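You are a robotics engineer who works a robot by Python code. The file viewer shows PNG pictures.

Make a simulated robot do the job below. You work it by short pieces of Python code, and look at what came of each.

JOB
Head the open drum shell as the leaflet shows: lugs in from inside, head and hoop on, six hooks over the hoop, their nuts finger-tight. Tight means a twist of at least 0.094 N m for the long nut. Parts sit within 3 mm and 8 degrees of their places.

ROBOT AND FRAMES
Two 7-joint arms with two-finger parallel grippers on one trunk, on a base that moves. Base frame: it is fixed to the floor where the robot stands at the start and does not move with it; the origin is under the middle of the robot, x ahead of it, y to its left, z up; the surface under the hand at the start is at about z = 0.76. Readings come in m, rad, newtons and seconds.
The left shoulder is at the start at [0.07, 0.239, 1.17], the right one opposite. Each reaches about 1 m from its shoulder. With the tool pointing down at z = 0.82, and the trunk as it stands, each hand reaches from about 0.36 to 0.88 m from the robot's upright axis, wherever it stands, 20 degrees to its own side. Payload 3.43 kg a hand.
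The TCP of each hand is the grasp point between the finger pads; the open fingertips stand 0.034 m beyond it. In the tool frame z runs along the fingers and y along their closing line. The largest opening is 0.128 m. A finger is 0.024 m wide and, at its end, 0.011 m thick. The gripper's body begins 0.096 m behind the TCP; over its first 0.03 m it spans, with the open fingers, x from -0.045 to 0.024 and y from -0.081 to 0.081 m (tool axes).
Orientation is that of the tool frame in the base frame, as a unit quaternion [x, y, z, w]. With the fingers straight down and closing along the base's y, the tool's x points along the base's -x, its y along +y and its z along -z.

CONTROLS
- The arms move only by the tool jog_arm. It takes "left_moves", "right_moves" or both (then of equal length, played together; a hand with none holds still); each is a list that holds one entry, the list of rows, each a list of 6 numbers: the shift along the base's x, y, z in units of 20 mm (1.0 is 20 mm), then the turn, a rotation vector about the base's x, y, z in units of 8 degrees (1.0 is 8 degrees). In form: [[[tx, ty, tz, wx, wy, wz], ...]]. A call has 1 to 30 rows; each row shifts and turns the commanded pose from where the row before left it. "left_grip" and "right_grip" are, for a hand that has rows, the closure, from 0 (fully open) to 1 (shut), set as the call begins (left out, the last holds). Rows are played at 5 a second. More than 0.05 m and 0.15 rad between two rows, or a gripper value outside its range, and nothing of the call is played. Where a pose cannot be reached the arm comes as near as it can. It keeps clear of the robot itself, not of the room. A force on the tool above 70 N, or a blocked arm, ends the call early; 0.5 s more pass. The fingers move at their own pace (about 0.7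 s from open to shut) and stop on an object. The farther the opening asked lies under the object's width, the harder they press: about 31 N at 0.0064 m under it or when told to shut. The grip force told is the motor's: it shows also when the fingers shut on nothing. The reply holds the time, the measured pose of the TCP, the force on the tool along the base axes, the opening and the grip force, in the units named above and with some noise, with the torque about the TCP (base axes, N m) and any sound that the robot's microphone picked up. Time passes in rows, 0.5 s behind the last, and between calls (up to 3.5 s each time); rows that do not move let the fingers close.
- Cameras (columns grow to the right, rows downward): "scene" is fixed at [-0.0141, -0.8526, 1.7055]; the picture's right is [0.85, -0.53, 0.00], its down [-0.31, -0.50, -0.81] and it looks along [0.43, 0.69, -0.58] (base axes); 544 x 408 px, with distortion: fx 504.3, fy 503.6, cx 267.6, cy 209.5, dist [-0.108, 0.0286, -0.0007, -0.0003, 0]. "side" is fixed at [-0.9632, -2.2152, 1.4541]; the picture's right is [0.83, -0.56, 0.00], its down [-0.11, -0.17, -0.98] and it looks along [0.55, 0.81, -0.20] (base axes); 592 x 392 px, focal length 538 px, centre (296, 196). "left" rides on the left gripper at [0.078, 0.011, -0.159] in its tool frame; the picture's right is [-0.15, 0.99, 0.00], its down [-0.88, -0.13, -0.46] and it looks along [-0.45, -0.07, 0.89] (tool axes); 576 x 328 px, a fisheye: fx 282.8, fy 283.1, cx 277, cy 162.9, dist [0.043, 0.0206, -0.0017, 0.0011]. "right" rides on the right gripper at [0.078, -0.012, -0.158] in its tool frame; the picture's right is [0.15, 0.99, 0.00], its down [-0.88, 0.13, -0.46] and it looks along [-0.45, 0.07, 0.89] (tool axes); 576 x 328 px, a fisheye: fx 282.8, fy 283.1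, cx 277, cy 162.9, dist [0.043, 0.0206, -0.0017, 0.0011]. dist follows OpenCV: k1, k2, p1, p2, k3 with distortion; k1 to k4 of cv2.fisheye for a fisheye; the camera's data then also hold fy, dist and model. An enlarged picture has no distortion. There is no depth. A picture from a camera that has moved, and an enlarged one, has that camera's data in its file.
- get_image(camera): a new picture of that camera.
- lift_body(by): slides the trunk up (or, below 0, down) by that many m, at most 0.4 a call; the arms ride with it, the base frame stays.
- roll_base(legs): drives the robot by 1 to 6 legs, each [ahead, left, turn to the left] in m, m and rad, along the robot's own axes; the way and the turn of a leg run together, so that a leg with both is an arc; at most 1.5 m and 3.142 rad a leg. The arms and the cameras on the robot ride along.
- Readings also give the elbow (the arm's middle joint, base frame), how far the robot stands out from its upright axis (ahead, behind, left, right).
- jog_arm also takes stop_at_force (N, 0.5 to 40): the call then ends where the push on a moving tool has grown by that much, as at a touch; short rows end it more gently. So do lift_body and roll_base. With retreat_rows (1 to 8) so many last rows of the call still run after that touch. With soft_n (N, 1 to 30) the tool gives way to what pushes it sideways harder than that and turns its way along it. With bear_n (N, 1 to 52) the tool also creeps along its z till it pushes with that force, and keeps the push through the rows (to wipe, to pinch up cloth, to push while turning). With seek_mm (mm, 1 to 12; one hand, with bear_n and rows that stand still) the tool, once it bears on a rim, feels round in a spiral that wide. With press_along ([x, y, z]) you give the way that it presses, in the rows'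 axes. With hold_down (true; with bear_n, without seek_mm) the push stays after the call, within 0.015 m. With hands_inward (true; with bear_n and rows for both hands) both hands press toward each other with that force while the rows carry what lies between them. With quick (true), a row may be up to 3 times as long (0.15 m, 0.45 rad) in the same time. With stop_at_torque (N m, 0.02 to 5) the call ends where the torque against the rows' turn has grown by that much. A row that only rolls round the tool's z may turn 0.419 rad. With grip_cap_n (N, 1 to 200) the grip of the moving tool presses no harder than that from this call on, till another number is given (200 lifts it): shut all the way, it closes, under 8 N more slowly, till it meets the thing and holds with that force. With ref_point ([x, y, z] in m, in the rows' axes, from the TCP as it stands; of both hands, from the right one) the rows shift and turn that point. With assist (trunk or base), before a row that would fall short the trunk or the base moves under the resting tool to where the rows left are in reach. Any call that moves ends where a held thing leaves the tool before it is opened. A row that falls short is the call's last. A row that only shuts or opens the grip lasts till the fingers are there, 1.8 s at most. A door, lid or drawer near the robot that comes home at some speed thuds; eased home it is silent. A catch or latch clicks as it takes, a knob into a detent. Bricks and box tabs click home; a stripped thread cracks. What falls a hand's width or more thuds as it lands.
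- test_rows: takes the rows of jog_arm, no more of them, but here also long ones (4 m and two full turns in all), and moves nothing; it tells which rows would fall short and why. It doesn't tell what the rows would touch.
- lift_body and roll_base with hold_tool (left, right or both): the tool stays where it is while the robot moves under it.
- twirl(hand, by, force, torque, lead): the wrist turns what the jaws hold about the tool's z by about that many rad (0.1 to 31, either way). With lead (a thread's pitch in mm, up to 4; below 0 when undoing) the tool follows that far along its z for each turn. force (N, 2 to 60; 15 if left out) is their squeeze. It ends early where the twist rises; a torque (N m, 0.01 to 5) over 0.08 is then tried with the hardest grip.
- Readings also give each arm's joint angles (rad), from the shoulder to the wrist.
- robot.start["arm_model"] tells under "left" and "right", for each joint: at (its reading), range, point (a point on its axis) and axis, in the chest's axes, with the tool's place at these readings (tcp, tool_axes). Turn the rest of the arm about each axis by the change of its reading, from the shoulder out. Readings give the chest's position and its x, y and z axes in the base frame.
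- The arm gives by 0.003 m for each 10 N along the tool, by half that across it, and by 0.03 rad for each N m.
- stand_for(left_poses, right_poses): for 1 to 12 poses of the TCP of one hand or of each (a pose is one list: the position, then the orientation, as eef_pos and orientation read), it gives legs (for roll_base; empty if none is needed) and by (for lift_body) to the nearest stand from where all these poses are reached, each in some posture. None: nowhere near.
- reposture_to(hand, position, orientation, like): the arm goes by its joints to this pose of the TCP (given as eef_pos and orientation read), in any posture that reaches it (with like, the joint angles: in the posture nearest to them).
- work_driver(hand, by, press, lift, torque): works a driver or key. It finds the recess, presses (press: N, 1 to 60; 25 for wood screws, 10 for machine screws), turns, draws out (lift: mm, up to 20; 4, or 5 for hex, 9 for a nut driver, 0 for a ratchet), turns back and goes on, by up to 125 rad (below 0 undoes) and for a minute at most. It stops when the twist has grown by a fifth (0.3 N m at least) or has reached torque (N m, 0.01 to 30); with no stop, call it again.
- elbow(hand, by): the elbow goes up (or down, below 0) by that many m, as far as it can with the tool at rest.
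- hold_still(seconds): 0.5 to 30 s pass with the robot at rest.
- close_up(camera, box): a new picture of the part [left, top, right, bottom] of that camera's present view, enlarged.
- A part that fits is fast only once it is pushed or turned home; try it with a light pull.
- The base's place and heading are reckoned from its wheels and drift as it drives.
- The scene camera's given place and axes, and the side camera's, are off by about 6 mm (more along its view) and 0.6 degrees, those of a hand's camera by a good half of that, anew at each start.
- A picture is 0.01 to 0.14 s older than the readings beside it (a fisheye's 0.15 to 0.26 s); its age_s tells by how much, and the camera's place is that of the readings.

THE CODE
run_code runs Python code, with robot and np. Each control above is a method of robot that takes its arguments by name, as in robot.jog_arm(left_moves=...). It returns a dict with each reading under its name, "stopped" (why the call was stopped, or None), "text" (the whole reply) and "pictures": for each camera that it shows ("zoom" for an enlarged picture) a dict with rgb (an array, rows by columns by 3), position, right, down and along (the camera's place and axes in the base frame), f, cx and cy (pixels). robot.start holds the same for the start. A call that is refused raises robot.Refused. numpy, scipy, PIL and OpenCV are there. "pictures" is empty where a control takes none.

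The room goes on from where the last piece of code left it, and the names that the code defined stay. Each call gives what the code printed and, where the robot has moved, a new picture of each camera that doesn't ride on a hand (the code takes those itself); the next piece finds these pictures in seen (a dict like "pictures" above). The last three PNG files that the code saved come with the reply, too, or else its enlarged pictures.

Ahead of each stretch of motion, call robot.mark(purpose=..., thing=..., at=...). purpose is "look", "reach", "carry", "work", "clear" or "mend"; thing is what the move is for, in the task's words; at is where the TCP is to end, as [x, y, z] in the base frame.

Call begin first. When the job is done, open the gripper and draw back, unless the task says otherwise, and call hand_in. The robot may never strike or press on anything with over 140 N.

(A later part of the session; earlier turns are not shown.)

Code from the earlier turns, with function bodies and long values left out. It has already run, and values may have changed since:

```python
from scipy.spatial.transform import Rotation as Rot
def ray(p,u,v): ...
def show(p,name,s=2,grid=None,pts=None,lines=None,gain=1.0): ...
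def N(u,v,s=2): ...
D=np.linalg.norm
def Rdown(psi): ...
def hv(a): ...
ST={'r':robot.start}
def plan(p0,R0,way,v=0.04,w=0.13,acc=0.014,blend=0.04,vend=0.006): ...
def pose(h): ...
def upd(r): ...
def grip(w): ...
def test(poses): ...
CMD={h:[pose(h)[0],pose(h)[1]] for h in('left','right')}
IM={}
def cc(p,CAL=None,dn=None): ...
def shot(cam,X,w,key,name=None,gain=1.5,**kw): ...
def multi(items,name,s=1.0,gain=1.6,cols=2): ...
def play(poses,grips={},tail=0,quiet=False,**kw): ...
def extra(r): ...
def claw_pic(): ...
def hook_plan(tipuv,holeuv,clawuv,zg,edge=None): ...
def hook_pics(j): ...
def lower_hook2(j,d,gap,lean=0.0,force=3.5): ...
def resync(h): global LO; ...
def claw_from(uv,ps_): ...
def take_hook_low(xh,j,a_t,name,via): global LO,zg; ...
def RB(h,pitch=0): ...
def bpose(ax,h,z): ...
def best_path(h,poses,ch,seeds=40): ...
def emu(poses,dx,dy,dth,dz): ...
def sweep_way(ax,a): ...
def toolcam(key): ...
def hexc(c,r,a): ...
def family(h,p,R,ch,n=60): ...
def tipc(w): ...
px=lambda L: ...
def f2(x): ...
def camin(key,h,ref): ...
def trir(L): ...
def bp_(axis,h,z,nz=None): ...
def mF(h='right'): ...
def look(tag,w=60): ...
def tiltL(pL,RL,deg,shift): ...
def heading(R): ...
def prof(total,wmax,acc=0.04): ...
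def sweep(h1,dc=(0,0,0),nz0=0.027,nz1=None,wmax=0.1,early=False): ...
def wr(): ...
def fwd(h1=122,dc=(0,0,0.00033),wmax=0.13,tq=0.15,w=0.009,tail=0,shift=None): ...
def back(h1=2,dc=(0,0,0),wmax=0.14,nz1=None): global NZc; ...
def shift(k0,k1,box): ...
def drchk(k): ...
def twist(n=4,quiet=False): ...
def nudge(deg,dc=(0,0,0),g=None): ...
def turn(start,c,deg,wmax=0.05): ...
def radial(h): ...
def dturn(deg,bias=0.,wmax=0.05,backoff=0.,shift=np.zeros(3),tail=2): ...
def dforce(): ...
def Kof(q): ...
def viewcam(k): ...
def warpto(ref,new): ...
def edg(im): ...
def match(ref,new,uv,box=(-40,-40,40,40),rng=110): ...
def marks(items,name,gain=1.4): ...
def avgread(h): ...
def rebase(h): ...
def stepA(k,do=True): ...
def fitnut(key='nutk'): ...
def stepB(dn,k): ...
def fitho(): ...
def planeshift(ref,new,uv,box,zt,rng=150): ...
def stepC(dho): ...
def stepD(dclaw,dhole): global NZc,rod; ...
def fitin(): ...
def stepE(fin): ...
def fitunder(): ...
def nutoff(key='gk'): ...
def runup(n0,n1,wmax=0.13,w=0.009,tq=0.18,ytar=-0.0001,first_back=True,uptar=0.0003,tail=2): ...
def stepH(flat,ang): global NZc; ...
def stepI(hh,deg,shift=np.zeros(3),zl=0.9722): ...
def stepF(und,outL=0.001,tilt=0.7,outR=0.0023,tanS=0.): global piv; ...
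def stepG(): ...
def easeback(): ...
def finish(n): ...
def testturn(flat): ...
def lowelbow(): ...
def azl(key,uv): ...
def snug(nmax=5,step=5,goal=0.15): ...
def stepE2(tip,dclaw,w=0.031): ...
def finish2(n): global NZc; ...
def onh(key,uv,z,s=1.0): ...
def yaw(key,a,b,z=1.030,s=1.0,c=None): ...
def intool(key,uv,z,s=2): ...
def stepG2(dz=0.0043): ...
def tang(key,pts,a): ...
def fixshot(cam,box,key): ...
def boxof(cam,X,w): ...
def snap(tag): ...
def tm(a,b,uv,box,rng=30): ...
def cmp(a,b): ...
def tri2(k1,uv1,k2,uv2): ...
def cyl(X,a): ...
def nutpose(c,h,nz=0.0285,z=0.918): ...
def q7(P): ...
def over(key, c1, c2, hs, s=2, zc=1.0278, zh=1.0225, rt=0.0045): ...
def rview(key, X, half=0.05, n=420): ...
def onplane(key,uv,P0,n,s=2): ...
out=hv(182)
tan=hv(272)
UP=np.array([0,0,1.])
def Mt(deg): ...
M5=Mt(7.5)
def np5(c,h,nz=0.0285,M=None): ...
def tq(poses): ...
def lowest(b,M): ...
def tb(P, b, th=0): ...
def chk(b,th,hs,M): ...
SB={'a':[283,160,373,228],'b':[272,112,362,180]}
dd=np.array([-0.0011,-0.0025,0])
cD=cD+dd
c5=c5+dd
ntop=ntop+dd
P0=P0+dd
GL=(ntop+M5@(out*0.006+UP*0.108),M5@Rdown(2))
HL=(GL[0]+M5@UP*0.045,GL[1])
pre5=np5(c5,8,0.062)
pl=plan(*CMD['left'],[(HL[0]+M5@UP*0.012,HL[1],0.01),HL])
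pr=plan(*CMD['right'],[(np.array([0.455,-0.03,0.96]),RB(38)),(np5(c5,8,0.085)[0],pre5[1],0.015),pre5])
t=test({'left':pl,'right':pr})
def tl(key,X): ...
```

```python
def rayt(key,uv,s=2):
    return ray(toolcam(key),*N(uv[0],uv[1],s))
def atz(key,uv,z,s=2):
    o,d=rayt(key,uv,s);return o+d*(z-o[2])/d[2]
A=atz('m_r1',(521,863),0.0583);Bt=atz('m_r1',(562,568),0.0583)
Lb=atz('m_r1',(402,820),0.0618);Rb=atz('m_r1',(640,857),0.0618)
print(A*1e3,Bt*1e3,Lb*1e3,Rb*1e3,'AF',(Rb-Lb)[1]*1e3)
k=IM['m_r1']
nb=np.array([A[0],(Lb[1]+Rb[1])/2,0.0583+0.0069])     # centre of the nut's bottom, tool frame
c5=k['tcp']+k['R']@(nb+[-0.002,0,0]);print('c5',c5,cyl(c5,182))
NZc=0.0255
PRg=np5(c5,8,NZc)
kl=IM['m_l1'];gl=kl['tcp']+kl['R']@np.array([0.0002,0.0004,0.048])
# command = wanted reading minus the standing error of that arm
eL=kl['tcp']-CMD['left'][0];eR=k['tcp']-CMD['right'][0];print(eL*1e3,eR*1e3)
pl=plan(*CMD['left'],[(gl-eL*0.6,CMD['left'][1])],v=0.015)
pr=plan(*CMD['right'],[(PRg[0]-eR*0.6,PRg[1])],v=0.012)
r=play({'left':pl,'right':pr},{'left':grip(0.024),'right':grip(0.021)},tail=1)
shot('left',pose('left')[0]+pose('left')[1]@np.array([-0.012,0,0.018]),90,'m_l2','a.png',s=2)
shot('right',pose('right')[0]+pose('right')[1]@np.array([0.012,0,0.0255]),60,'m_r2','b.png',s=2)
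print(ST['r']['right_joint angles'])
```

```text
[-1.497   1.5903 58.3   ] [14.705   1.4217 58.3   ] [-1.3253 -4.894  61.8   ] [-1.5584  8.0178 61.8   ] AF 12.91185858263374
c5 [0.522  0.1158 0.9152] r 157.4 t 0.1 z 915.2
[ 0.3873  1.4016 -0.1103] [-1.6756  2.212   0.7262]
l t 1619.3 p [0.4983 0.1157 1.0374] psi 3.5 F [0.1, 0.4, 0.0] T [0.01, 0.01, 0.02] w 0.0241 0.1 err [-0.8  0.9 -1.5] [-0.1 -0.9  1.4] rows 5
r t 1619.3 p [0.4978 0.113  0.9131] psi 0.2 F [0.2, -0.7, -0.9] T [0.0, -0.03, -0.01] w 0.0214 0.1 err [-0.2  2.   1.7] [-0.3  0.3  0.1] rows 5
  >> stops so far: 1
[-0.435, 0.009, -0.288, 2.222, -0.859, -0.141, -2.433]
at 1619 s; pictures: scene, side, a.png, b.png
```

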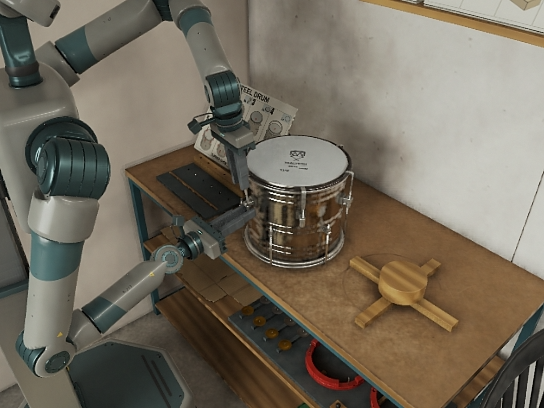

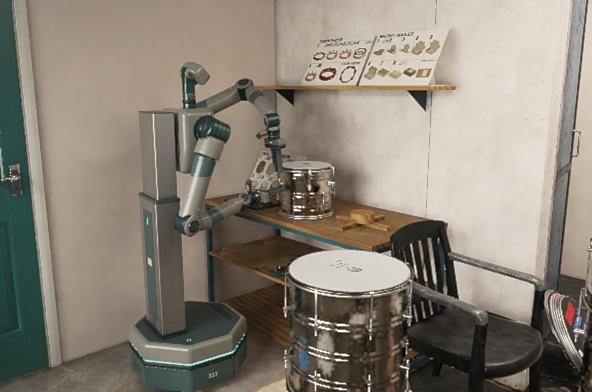

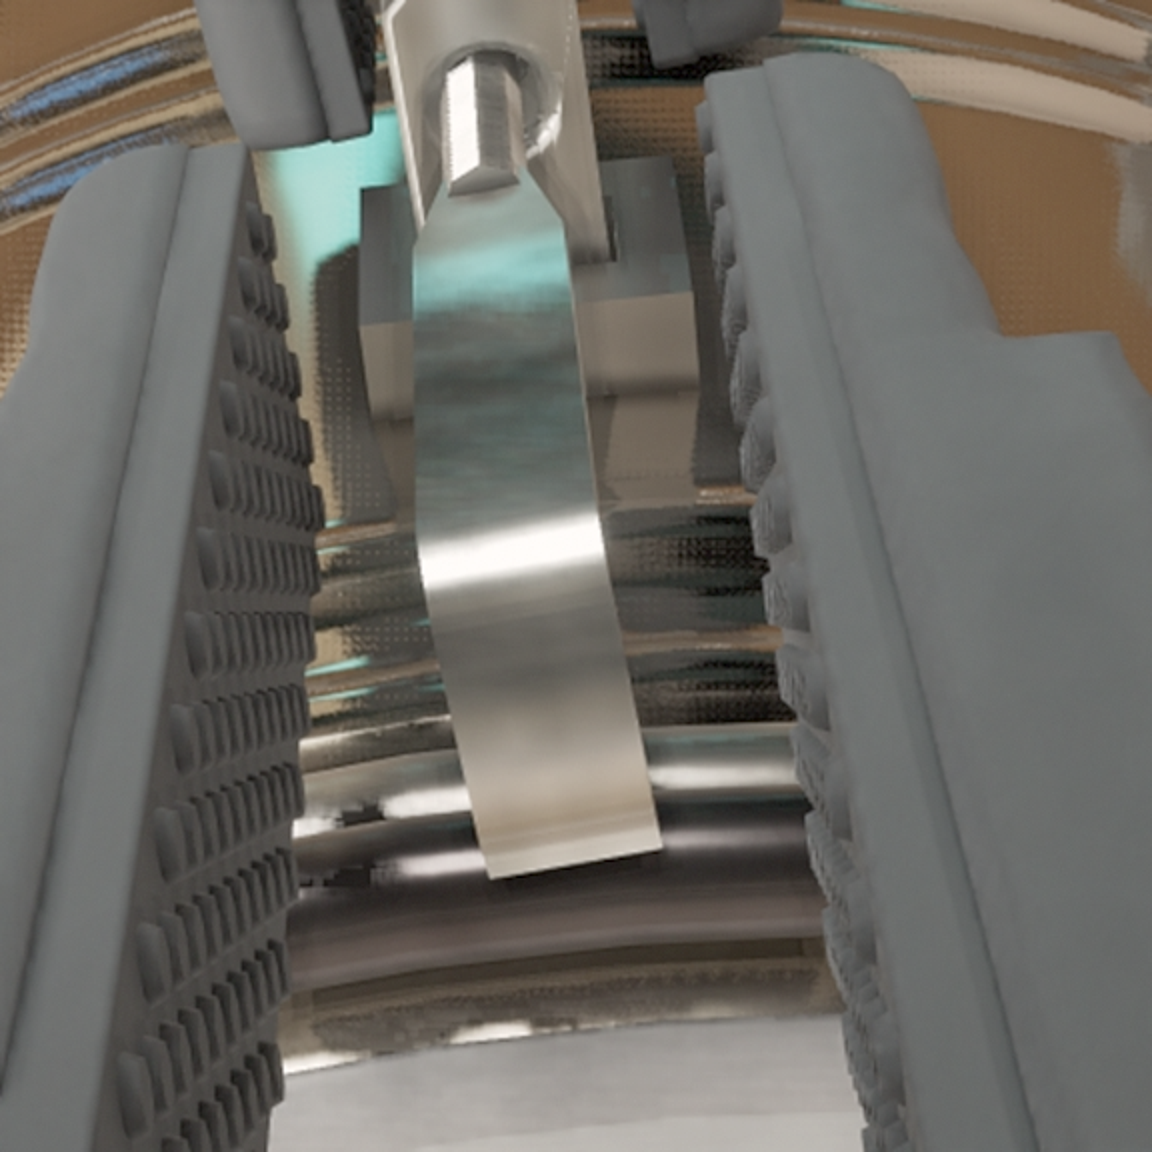

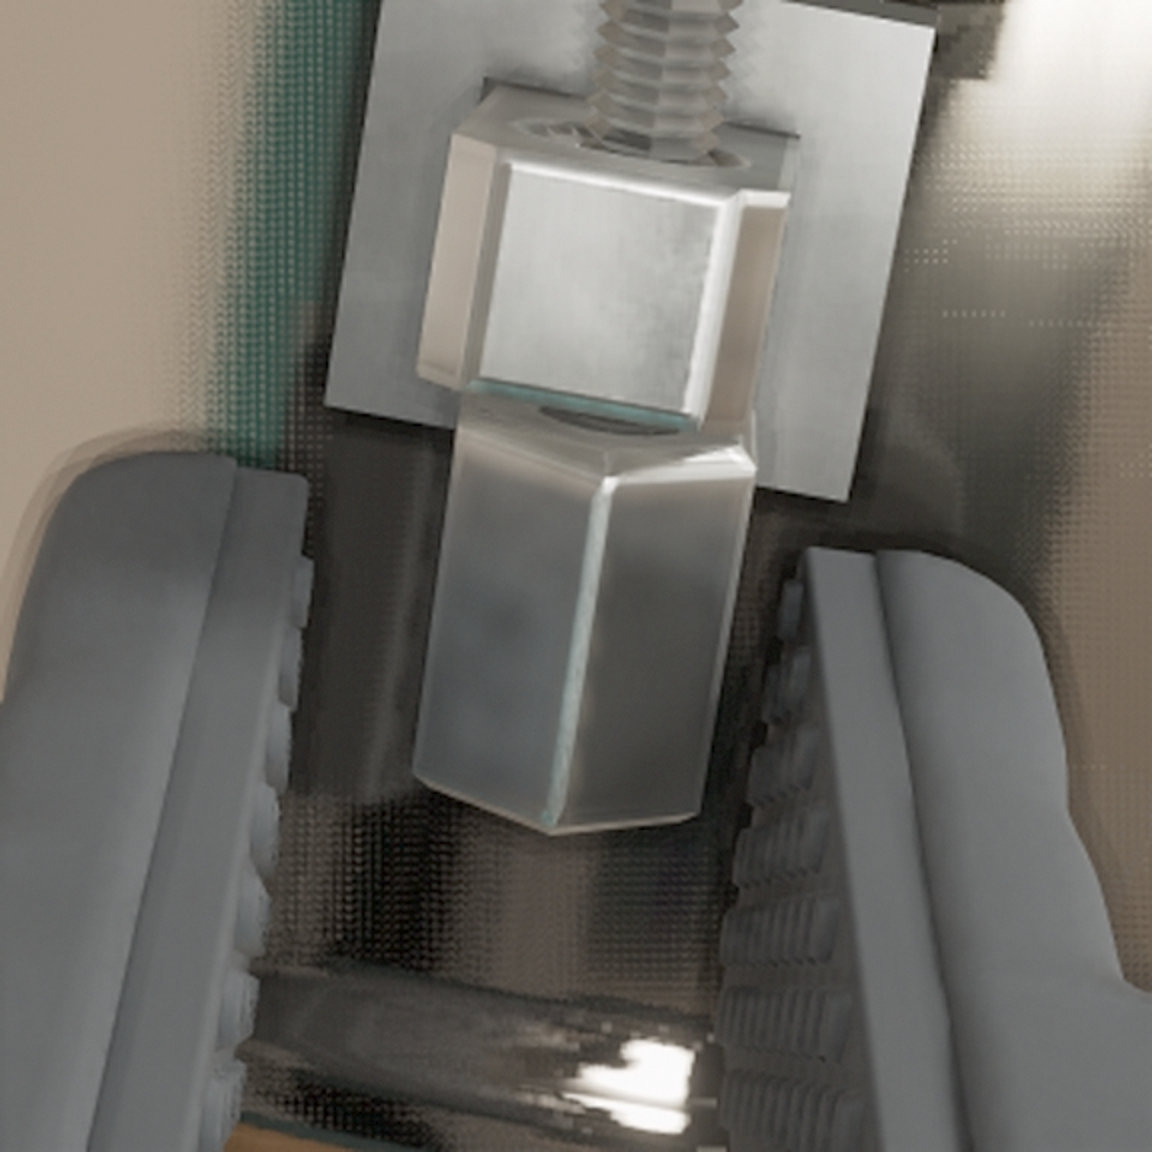

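```python
for z0 in(0.0245,0.0255,0.0265):
    A=atz('m_r2',(552,835),z0-0.0073);Bt=atz('m_r2',(607,485),z0-0.0073)
    Lb=atz('m_r2',(414,776),z0-0.0037);Rb=atz('m_r2',(699,815),z0-0.0037)
    print(z0,A*1e3,Bt*1e3,Lb*1e3,Rb*1e3,'AF',(Rb-Lb)[1]*1e3,'mid',(Rb+Lb)[1]*500)
print('fingers',atz('m_r2',(306,476),0.034)*1e3,atz('m_r2',(806,549),0.034)*1e3)
X,e=tri2('m_r2',(552,835),'m_r1',(521,863));print(tl('m_r2',X)*1e3,e)
for nm,a,z in [('tip ccw',(491,880),0.0168),('tip cw',(662,848),0.0168),('sh ccw',(422,575),0.016),('sh cw',(602,535),0.016),('low ccw',(414,243),0.055),('low cw',(565,222),0.055),('f1',(246,143),0.034),('f2',(706,75),0.034)]:
    print(nm,(atz('m_l2',a,z)*1e3).round(1))
# the right hand as the left camera sees it
print(cyl(onh('m_l2',(370,133),0.926,2),182),cyl(onh('m_l2',(655,66),0.926,2),182))
```

```text
0.0245 [ 2.9108  1.3379 17.2   ] [19.2363  1.3768 17.2   ] [ 3.2663 -4.9508 20.8   ] [ 3.2325  7.8943 20.8   ] AF 12.845094325107741 mid 1.4717186914602154
0.0255 [ 2.4667  1.3905 18.2   ] [18.8869  1.4297 18.2   ] [ 2.8332 -4.9349 21.8   ] [ 2.7993  7.9831 21.8   ] AF 12.918045559330908 mid 1.5240901243486153
0.0265 [ 2.0226  1.4432 19.2   ] [18.5374  1.4826 19.2   ] [ 2.4002 -4.919  22.8   ] [ 2.3661  8.072  22.8   ] AF 12.990996793554071 mid 1.5764615572370133
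fingers [ 11.7798 -11.5686  34.    ] [11.6078 11.9031 34.    ]
[-12.1245   3.3067  51.1241] 0.00036807354761034564
tip ccw [-28.   -5.1  16.8]
tip cw [-27.4   4.8  16.8]
sh ccw [-8.1 -6.  16. ]
sh cw [-7.1  4.  16. ]
low ccw [-3.5 -6.  55. ]
low cw [-3.5  3.6 55. ]
f1 [ 11.5 -13.1  34. ]
f2 [11.6 13.  34. ]
r 147.0 t 12.4 z 926.0 r 149.8 t -10.9 z 926.0
at 1619 s; pictures: none, as the robot has not moved
```

```python
MT=M5;HD=8.0
def sw(h1,dc=(0,0,0),nz1=None,wmax=0.1,acc=0.04,early=False):
    global HD,NZc
    p,R=CMD['right'];c=p+R[:,2]*NZc;nz1=NZc if nz1 is None else nz1;o=[]
    for f_ in prof(np.radians(h1-HD),wmax,acc):
        h=HD+(h1-HD)*f_;g=min(1,f_*4) if early else f_
        o.append(np5(c+np.array(dc)*g,h,NZc+(nz1-NZc)*g,MT))
    HD=h1;NZc=nz1
    return o
def hdm(): 
    R=MT.T@pose('right')[1];return heading(R)
def w5(tag=''):
    r=ST['r'];F=mF();T=np.array(r['right_ft_torque']);R=pose('right')[1];Tn=T-np.cross(R[:,2]*NZc,F);Fl=mF('left')
    print(tag,'t %.0f hd %.1f Fr o %.1f t %.1f z %.1f Tz %.2f roll %.2f pit %.2f| Fl o %.1f t %.1f z %.1f Tl %.2f| w %.4f wl %.4f'%(r['clock'],hdm(),F@out,F@tan,F[2],Tn@MT[:,2],T@R[:,2],T@R[:,1],Fl@out,Fl@tan,Fl[2],r['left_ft_torque'][2],r['right_gripper_width'],r['left_gripper_width']),'err',((pose('right')[0]-CMD['right'][0])*1e3).round(1),np.degrees(Rot.from_matrix(R@CMD['right'][1].T).as_rotvec()).round(1),'J567',r['right_joint angles'][4:],r['stopped'] or '')
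pL,RL=CMD['left'];pR,RR=CMD['right']
PL=(pL+RL@np.array([0,-0.0009,0]),RL)
PR=sw(6.5,dc=RR@np.array([0,0.00135,0]),wmax=0.03)
robot.mark(purpose='mend',thing='long nut 5 (slacken it so that the claw can go back over the hoop)',at=[float(v) for v in PR[-1][0]])
play({'left':[PL],'right':PR},{'left':1.0},quiet=True,tail=2);w5('L shut')
play({'right':[PR[-1]]},{'right':1.0},quiet=True,tail=2);w5('R shut')
if 0.011<ST['r']['right_gripper_width']<0.0134 and 0.007<ST['r']['left_gripper_width']<0.012 and D(mF())<8:
    play({'right':sw(-4,wmax=0.04)},quiet=True,tail=2);w5('ease')
shot('right',pose('right')[0]+pose('right')[1]@np.array([0.012,0,0.0255]),60,'m_r3','b.png',s=2)
shot('left',pose('left')[0]+pose('left')[1]@np.array([-0.012,0,0.018]),90,'m_l3','a.png',s=2)
```

```text
L shut t 1620 hd 6.7 Fr o -0.1 t -0.1 z 0.2 Tz -0.00 roll 0.00 pit -0.03| Fl o 0.3 t -0.1 z 0.0 Tl -0.01| w 0.0214 wl 0.0091 err [-0.   2.3  1.6] [-0.   0.3  0.2] J567 [-0.88, -0.12, -2.436] 
R shut t 1621 hd 6.8 Fr o 0.0 t -0.0 z 0.1 Tz -0.02 roll -0.01 pit 0.02| Fl o 0.8 t -0.0 z -0.3 Tl 0.00| w 0.0122 wl 0.0091 err [0.1 2.2 1.6] [-0.   0.3  0.3] J567 [-0.88, -0.124, -2.436] 
ease t 1624 hd -3.9 Fr o -0.4 t -0.2 z 0.2 Tz 0.02 roll 0.01 pit -0.01| Fl o 1.5 t 0.5 z 0.1 Tl -0.04| w 0.0122 wl 0.0091 err [-0.6  2.   2.6] [-0.2  0.1  0.1] J567 [-1.578, -0.325, -1.852]
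at 1624 s; pictures: scene, side, b.png, a.png
```

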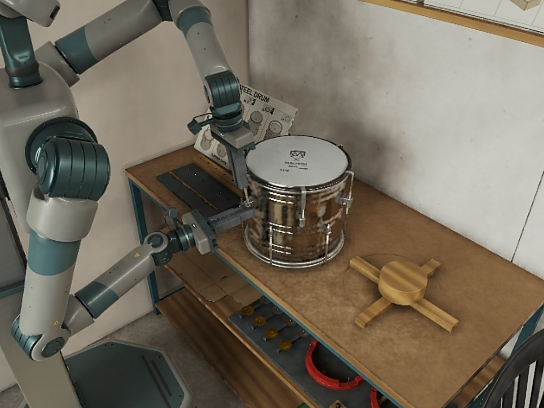

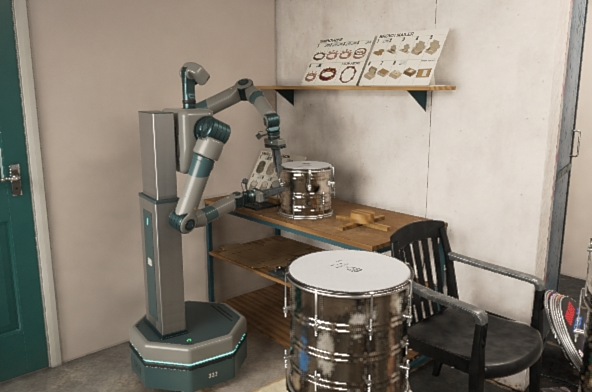

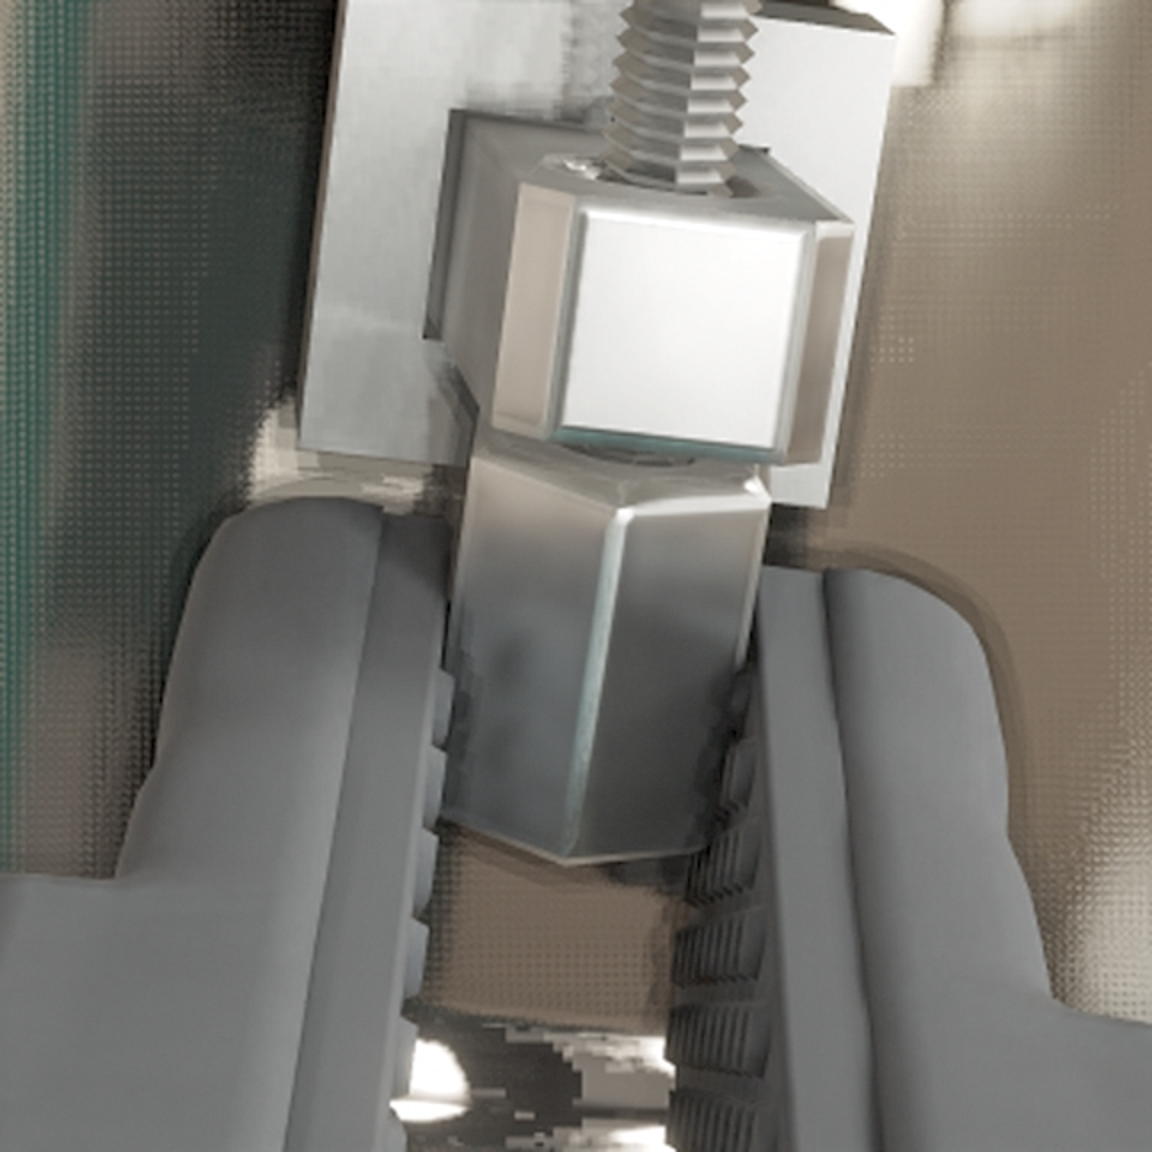

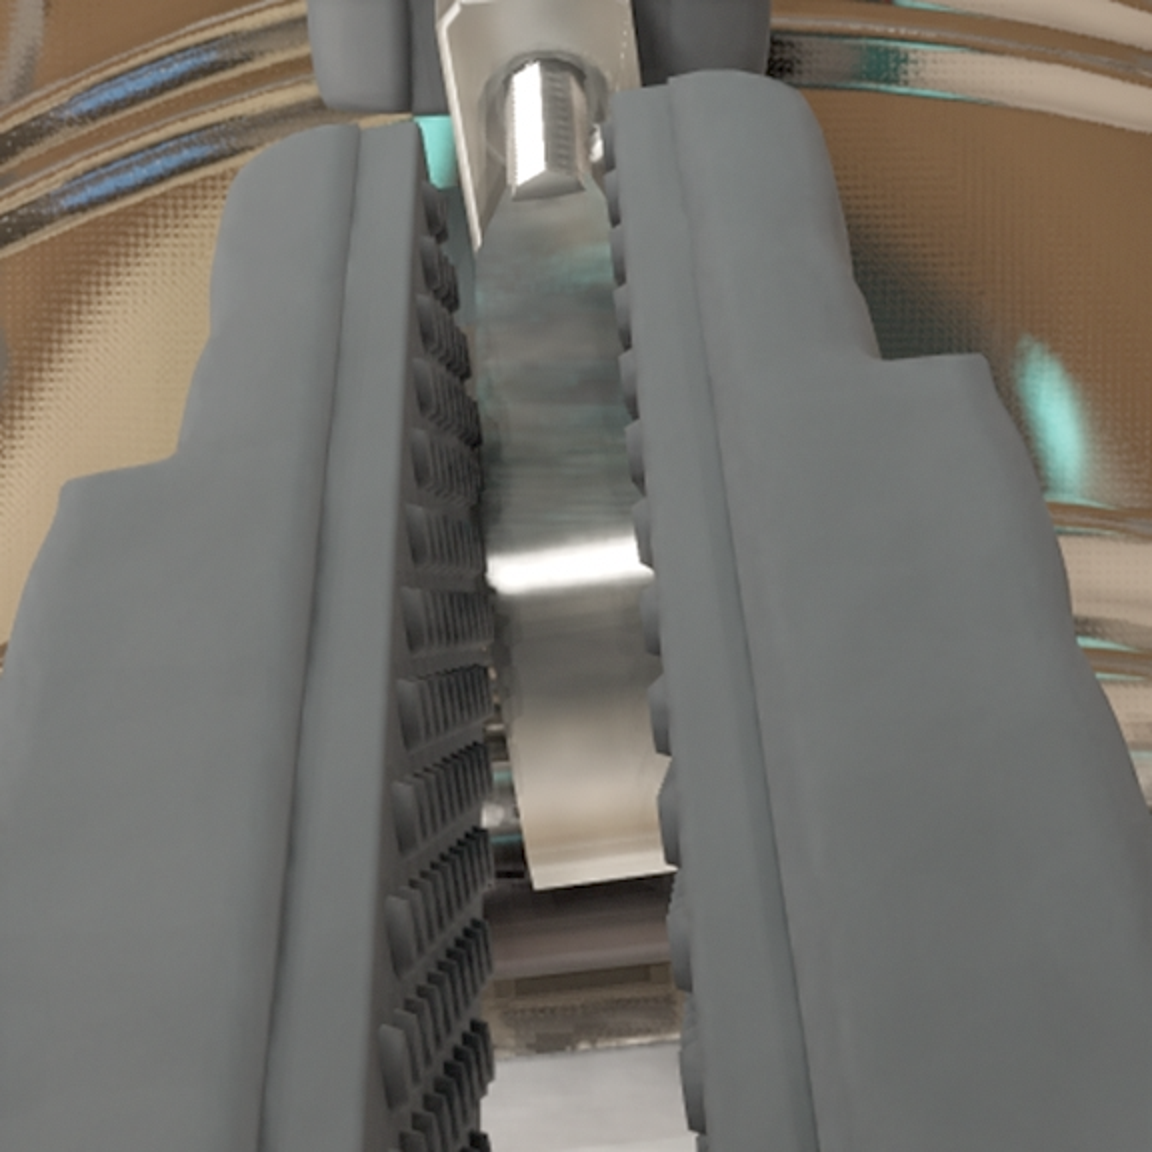

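```python
play({'right':sw(-28,dc=-MT[:,2]*0.0001,wmax=0.1)},quiet=True,tail=1);w5('s1')
TURN=-(8+28.0)
play({'right':[tuple(CMD['right'])]},{'right':grip(0.020)},quiet=True);w5('open')
print(ST['r']['right_elbow'],ST['r']['right_joint angles'])
r=upd(robot.elbow(hand='right',by=0.10));w5('elbow');extra(r)
print(ST['r']['right_elbow'],ST['r']['right_joint angles'])
shot('right',pose('right')[0]+pose('right')[1]@np.array([0.012,0,0.0255]),60,'m_r4','b.png',s=2)
```

```text
s1 t 1626 hd -28.0 Fr o -0.0 t 1.5 z 0.8 Tz 0.04 roll 0.04 pit -0.03| Fl o 1.2 t -0.5 z -0.4 Tl -0.01| w 0.0122 wl 0.0091 err [-0.9  3.3  2.3] [-0.1  0.4  0. ] J567 [-1.794, -1.004, -1.766] 
open t 1626 hd -27.9 Fr o 0.3 t 0.2 z -0.4 Tz 0.03 roll 0.01 pit 0.02| Fl o 1.2 t -0.2 z 0.1 Tl 0.00| w 0.0202 wl 0.0091 err [-0.8  3.8  2.6] [-0.1  0.4  0. ] J567 [-1.792, -1.002, -1.768] 
[0.0059, 0.0662, 0.8272] [-0.262, -0.133, -0.63, 1.998, -1.792, -1.002, -1.768]
elbow t 1628 hd -27.8 Fr o -0.5 t 1.1 z 0.1 Tz 0.00 roll -0.02 pit -0.02| Fl o 0.5 t 0.1 z -1.1 Tl 0.05| w 0.0202 wl 0.0091 err [0.6 3.3 1.6] [-0.1  0.4  0.2] J567 [-1.346, -1.95, -1.766] 
  >> right hand out of reach, approached as far as the arm can: row 1 | stops so far: 1
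[0.2516, -0.0958, 0.8528] [0.38, 0.279, -1.414, 1.998, -1.346, -1.95, -1.766]
at 1628 s; pictures: scene, side, b.png
```

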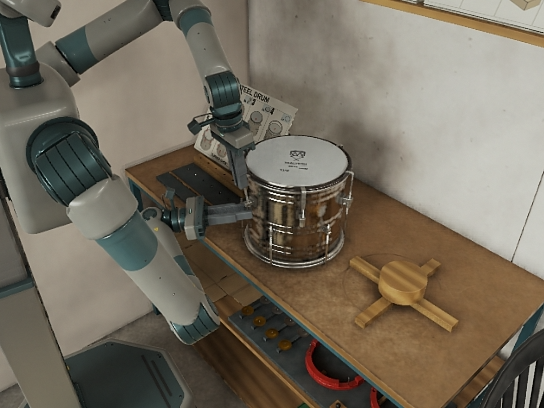

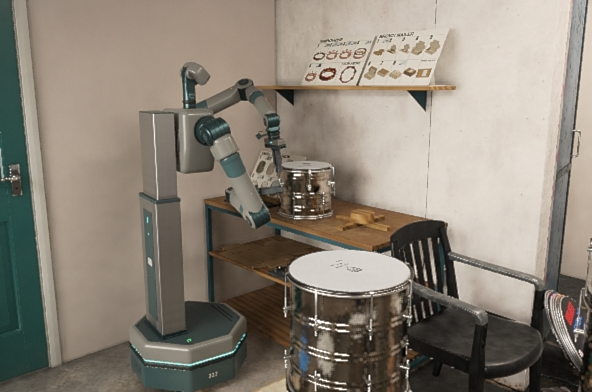

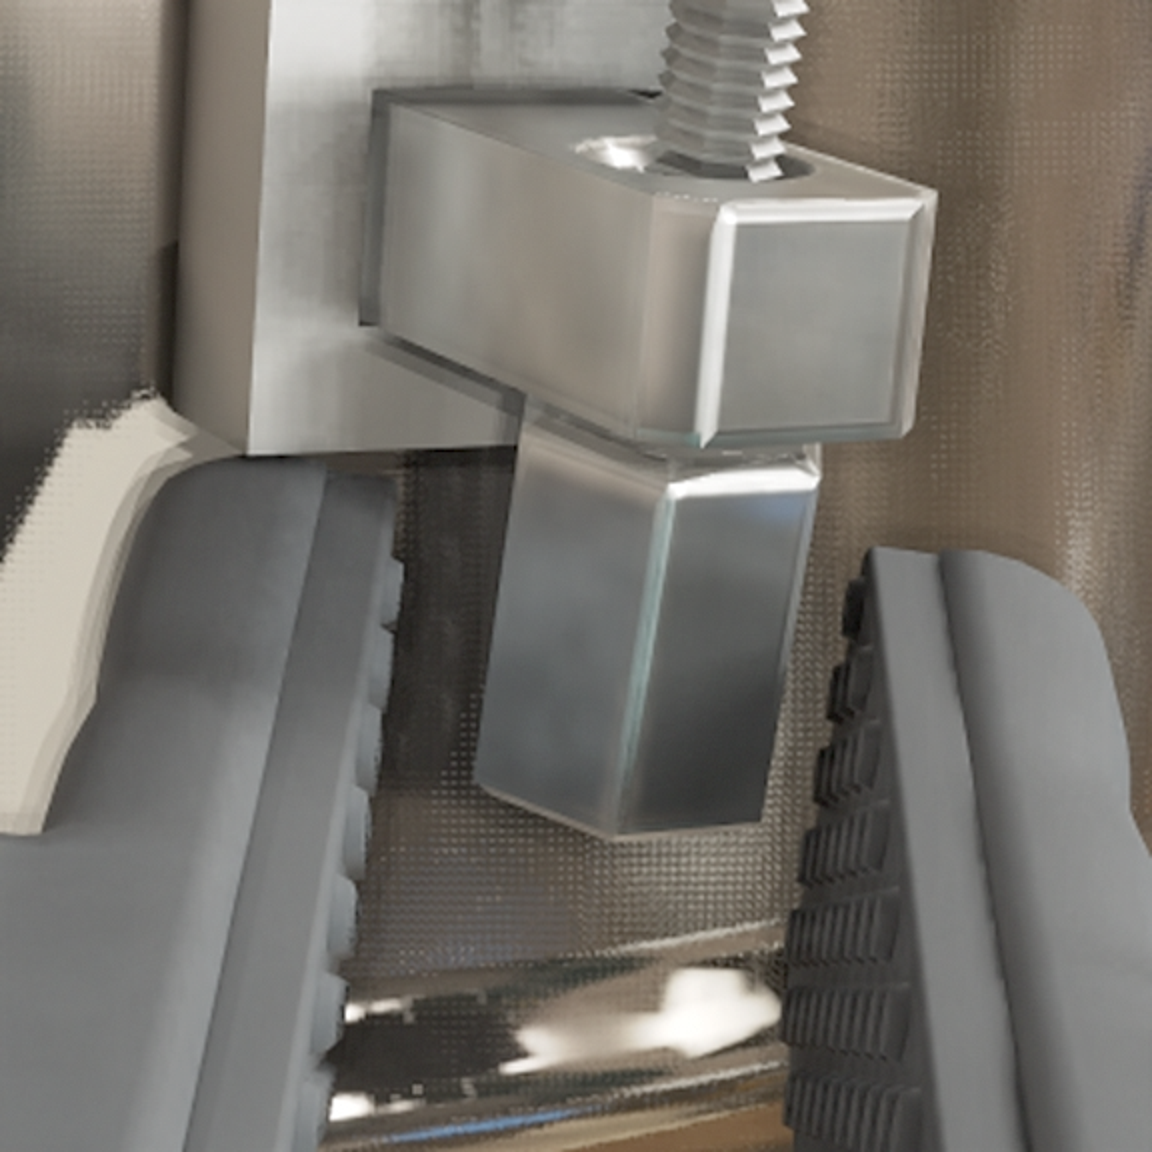

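```python
def nut3(key,A,L,R_,nz):
    A_=atz(key,A,nz-0.0073);Lb=atz(key,L,nz-0.0037);Rb=atz(key,R_,nz-0.0037)
    print(key,'x %.1f y %.1f AF %.2f front y %.1f'%(A_[0]*1e3,(Lb+Rb)[1]*500-0.1,(Rb-Lb)[1]*1e3,A_[1]*1e3));return A_[0],(Lb+Rb)[1]/2-0.0001
x_,y_=nut3('m_r4',(614,840),(476,781),(762,820),0.0255)
HD0,NZ0=HD,NZc
PR=sw(32,dc=CMD['right'][1]@np.array([0,y_*0.6,0]),nz1=0.0275,wmax=0.12,early=True)
t=test({'right':PR+[np5(PR[-1][0]+PR[-1][1][:,2]*NZc,h,NZc,MT) for h in(20,8,-4,-16,-28)]})
if 'every row' in t:
    play({'right':PR},quiet=True);w5('back');print(ST['r']['right_elbow'],ST['r']['right_joint angles'])
    BXN=boxof('right',pose('right')[0]+pose('right')[1]@np.array([0.010,0,0.0275]),60)
    fixshot('right',BXN,'n32');show(cc(IM['n32']),'b.png',gain=1.5)
    fixshot('scene',SB['a'],'mon1a')
    multi([cc(IM['mon0a']),cc(IM['mon1a'])],'a.png',s=1.5,gain=1.2,cols=2)
else: HD,NZc=HD0,NZ0
```

```text
m_r4 x 2.2 y 0.8 AF 12.96 front y 0.8
test: every row is in reach
back t 1631 hd 31.9 Fr o 0.4 t 0.5 z 0.3 Tz 0.01 roll -0.01 pit -0.04| Fl o 1.7 t 0.1 z 0.2 Tl 0.00| w 0.0202 wl 0.0091 err [-0.1  1.7  2.7] [-0.3  0.1 -0.1] J567 [-1.363, -0.925, -1.23] 
[0.2331, -0.3356, 1.0027] [0.536, 0.941, -1.574, 2.215, -1.363, -0.925, -1.23]
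at 1631 s; pictures: scene, side, b.png, a.png
```

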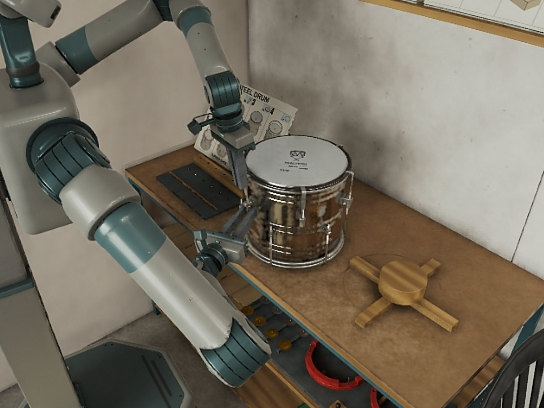

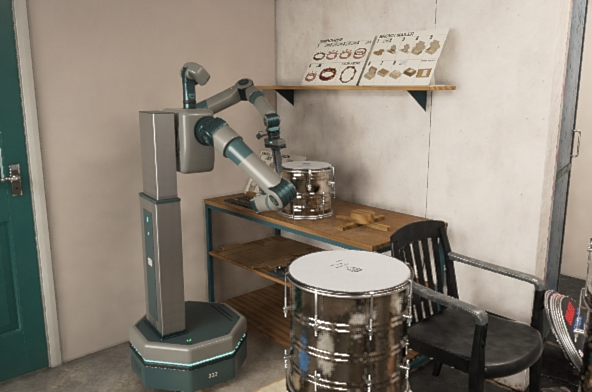

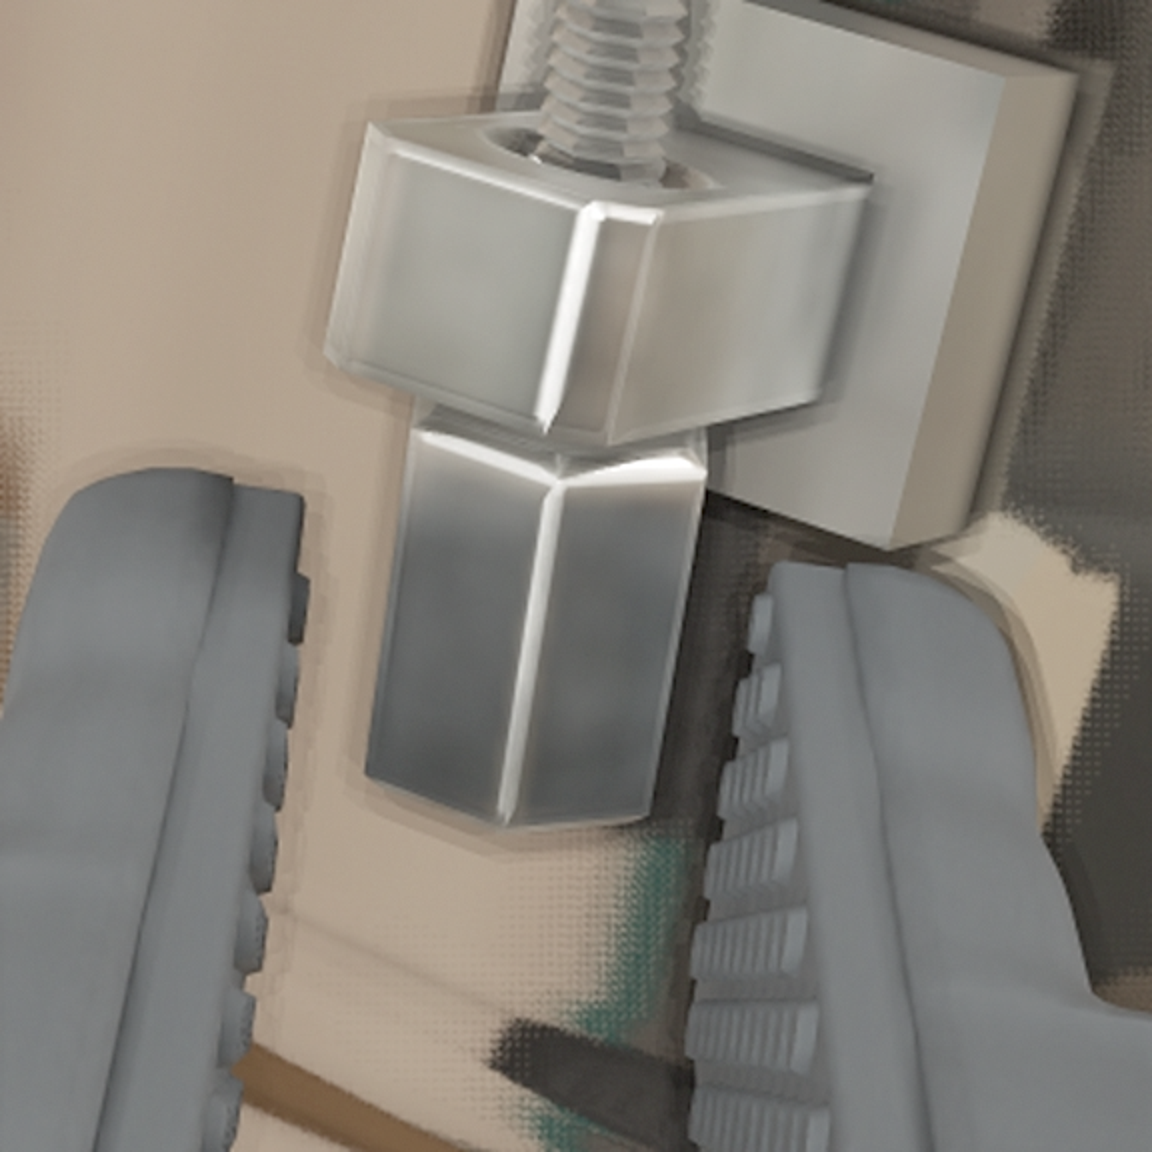

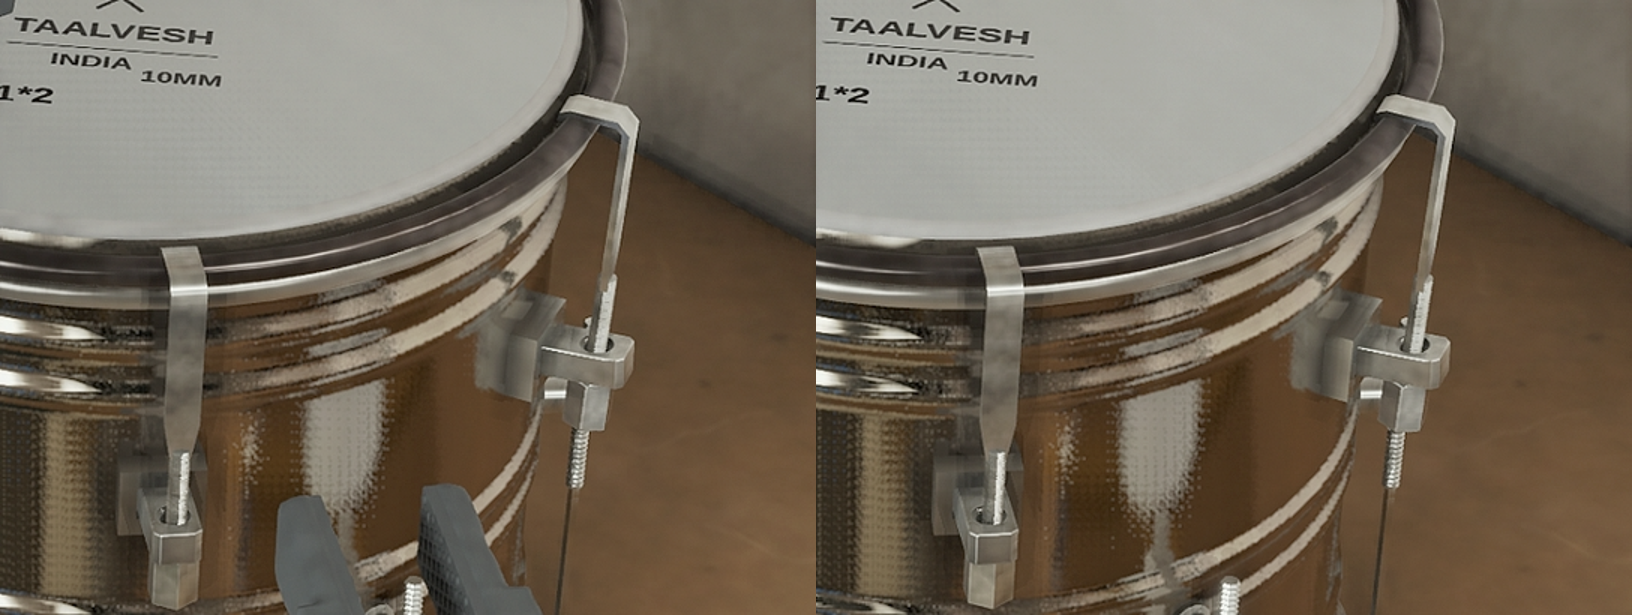

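```python
print(nut3('n32',(505,832),(366,776),(650,817),0.0275))
MON={'h6':('a',(243,356),(-44,-40,44,50)),'h1':('a',(800,150),(-60,-36,60,40)),'txt':('a',(160,50),(-130,-40,130,60))}
def mon(key='monA'):
    fixshot('scene',SB['a'],key);o={}
    for k,(s_,uv,bx) in MON.items():
        d,s=tm('mon0a',key,uv,bx,rng=20);o[k]=d
    return o
def nutt(ref='n32',uv=(507,790)):
    fixshot('right',BXN,'nk');d,s=tm(ref,'nk',uv,(-170,-200,170,70),rng=40)
    return (d[0]*0.99+d[1]*0.14)/22000,(-d[1]*0.99+d[0]*0.14)/22000/0.94,s
def strokes(n,sgn=-1,w=0.009,wmax=0.14,y0=0.,up0=0.,look=2,ref='n32',lim=5):
    global TURN
    a,b_=(32,-28) if sgn<0 else (-28,32)
    for k in range(n):
        sh=np.zeros(3);tag=''
        if k%look==0:
            y,up,s=nutt(ref);tag='y %.1f up %.1f s %.2f'%((y+y0)*1e3,(up+up0)*1e3,s)
            if s<0.5 or abs(y+y0)>0.002: print('check',tag);show(cc(IM['nk']),'b.png',gain=1.5);return False
            sh=CMD['right'][1]@np.array([np.clip((up+up0)*0.6,-0.0007,0.0007),np.clip((y+y0)*0.6,-0.0006,0.0006),0])
        p,R=CMD['right']
        PR=[(p,R)]+sw(b_,dc=sh+sgn*MT[:,2]*0.000133,wmax=wmax,acc=0.06,early=True)
        r=play({'right':PR},{'right':grip(w)},quiet=True);TURN+=sgn*60;w5('%d %s\n  '%(TURN,tag))
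        F=mF()
        if r['stopped'] or D(F)>lim or not 0.011<r['right_gripper_width']<0.0134: return False
        p,R=CMD['right']
        r=play({'right':[(p,R)]+sw(a,wmax=wmax,acc=0.06)},{'right':grip(0.020)},quiet=True)
        if r['stopped'] or D(mF())>lim: w5('back');return False
    return True
x_,y_=nut3('n32',(505,832),(366,776),(650,817),0.0275)
ok=strokes(3,-1,y0=y_,up0=x_-0.0018,look=1);print(ok,mon(),ST['r']['right_elbow'],ST['r']['right_joint angles'])
fixshot('right',BXN,'nk');show(cc(IM['nk']),'b.png',s=1,gain=1.5)
```

```text
n32 x 2.3 y -0.0 AF 13.00 front y 0.0
(np.float64(0.0022665440949010407), np.float64(-1.2693771536284942e-05))
n32 x 2.3 y -0.0 AF 13.00 front y 0.0
-96 y -0.0 up 0.5 s 0.99
   t 1634 hd -27.7 Fr o -0.3 t 0.1 z 0.6 Tz 0.04 roll -0.04 pit 0.09| Fl o 1.1 t 1.3 z 0.1 Tl -0.01| w 0.0123 wl 0.0091 err [0.3 2.9 1.3] [-0.2  0.5  0.3] J567 [-1.468, -1.702, -1.808] 
-156 y 0.6 up 1.8 s 0.92
   t 1641 hd -27.8 Fr o -1.2 t -0.5 z 0.2 Tz 0.01 roll 0.03 pit -0.02| Fl o 1.3 t -0.5 z 0.7 Tl -0.01| w 0.0125 wl 0.0091 err [-0.   2.   2.4] [-0.1  0.6  0.2] J567 [-1.471, -1.698, -1.813] 
-216 y 0.6 up -0.7 s 0.91
   t 1647 hd -28.0 Fr o 0.6 t -0.3 z -0.1 Tz 0.06 roll -0.01 pit 0.11| Fl o 0.6 t 0.8 z -0.5 Tl -0.02| w 0.0125 wl 0.0091 err [0.1 4.4 1.9] [-0.2  0.2 -0.1] J567 [-1.475, -1.7, -1.805] 
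True {'h6': array([ 0.8, -0.1]), 'h1': array([ 0.7, -0.1]), 'txt': array([ 0.4, -0. ])} [0.2031, -0.3336, 0.9826] [0.386, 0.932, -1.386, 2.208, -1.384, -0.82, -1.248]
at 1650 s; pictures: scene, side, b.png
```

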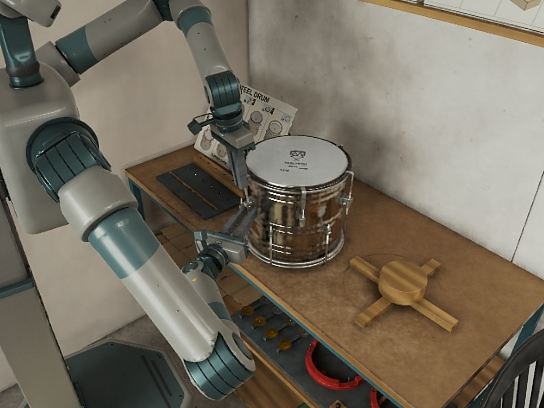

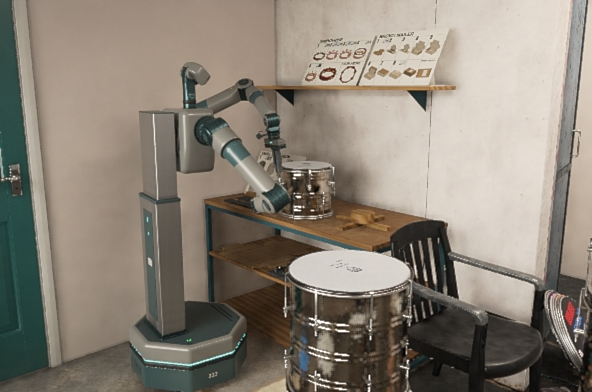

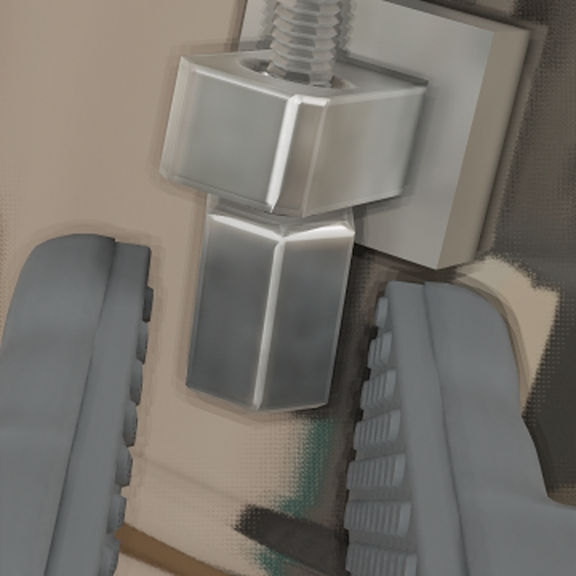

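```python
for j in range(3):
    ok=strokes(4,-1,y0=y_,up0=x_-0.002,look=4);m=mon();print(ok,m,ST['r']['right_elbow'])
    if not ok or D(m['h6']-m['txt'])>3 or D(m['h1']-m['txt'])>3: break
fixshot('right',BXN,'nk2');show(cc(IM['nk2']),'b.png',s=1,gain=1.5)
shot('scene',np.array([0.515,0.116,0.98]),70,'m_s5b','c.png',s=2)
shot('right',np.array([0.522,0.116,1.01]),90,'m_r6','a.png',s=2)
```

```text
-276 y 0.2 up 0.6 s 0.89
   t 1653 hd -28.1 Fr o 0.5 t 0.5 z 0.2 Tz 0.02 roll 0.06 pit 0.02| Fl o 0.0 t 0.2 z 2.2 Tl -0.02| w 0.0124 wl 0.0091 err [0.1 2.3 1.5] [-0.1  0.4 -0.1] J567 [-1.475, -1.695, -1.806] 
-336 
   t 1659 hd -28.1 Fr o 0.4 t -1.5 z 0.4 Tz 0.01 roll -0.00 pit -0.01| Fl o 0.8 t 0.4 z 1.4 Tl -0.02| w 0.0126 wl 0.0091 err [1.5 3.2 1.5] [-0.1  0.5 -0.1] J567 [-1.47, -1.7, -1.808] 
-396 
   t 1665 hd -27.7 Fr o 0.5 t -0.9 z -0.4 Tz -0.01 roll 0.06 pit 0.03| Fl o -0.2 t 0.5 z 0.4 Tl -0.02| w 0.0123 wl 0.0091 err [-0.7  3.6  1.6] [-0.   0.4  0.3] J567 [-1.466, -1.705, -1.805] 
-456 
   t 1671 hd -27.9 Fr o -0.8 t -1.9 z -0.2 Tz -0.03 roll 0.05 pit 0.05| Fl o 0.6 t 0.1 z 0.2 Tl -0.05| w 0.0125 wl 0.0091 err [0.8 3.7 0.8] [0.1 0.1 0.1] J567 [-1.464, -1.71, -1.801] 
True {'h6': array([ 1., -0.]), 'h1': array([0.8, 0. ]), 'txt': array([ 0.6, -0. ])} [0.205, -0.3345, 0.9866]
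-516 y 0.8 up 1.2 s 0.84
   t 1677 hd -27.6 Fr o 0.4 t -3.2 z -0.7 Tz 0.04 roll 0.04 pit -0.03| Fl o 0.5 t 1.0 z 2.3 Tl -0.03| w 0.0125 wl 0.0091 err [1.3 4.1 0.1] [-0.1  0.4  0.4] J567 [-1.471, -1.684, -1.806] 
-576 
   t 1683 hd -27.7 Fr o -1.0 t -3.0 z -0.1 Tz 0.01 roll -0.01 pit 0.05| Fl o -0.0 t -0.2 z 1.3 Tl -0.06| w 0.0125 wl 0.0091 err [0.1 4.3 1. ] [-0.1  0.3  0.3] J567 [-1.477, -1.681, -1.806] 
-636 
   t 1689 hd -27.7 Fr o -0.9 t -3.1 z -0.4 Tz 0.03 roll 0.09 pit -0.01| Fl o -0.1 t 1.2 z 1.2 Tl -0.07| w 0.0121 wl 0.0091 err [0.  3.8 2. ] [-0.   0.5  0.3] J567 [-1.471, -1.684, -1.806] 
-696 
   t 1695 hd -27.7 Fr o -1.1 t -3.1 z 0.5 Tz 0.04 roll 0.03 pit 0.01| Fl o 0.6 t 0.2 z 1.7 Tl -0.01| w 0.0123 wl 0.0091 err [1.4 5.6 1.6] [-0.   0.5  0.3] J567 [-1.471, -1.686, -1.803] 
True {'h6': array([1.3, 0.3]), 'h1': array([1. , 0.3]), 'txt': array([0.8, 0. ])} [0.1991, -0.3291, 0.9838]
-756 y 1.1 up 2.3 s 0.73
   t 1701 hd -27.6 Fr o -2.0 t -4.5 z -0.2 Tz 0.04 roll 0.08 pit 0.01| Fl o -0.7 t 1.3 z 1.4 Tl -0.06| w 0.0121 wl 0.0091 err [1.7 5.6 1.8] [0.1 0.5 0.5] J567 [-1.468, -1.686, -1.806] 
-816 
   t 1707 hd -27.7 Fr o -1.1 t -5.7 z 0.8 Tz 0.08 roll 0.04 pit -0.00| Fl o 0.9 t 1.0 z 1.6 Tl -0.05| w 0.0123 wl 0.0091 err [ 0.8  5.6 -0.8] [-0.   0.5  0.3] J567 [-1.473, -1.681, -1.806] 
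False {'h6': array([1.6, 0.4]), 'h1': array([1.2, 0.4]), 'txt': array([1. , 0.1])} [0.1696, -0.072, 0.8267]
at 1707 s; pictures: scene, side, b.png, c.png, a.png
```

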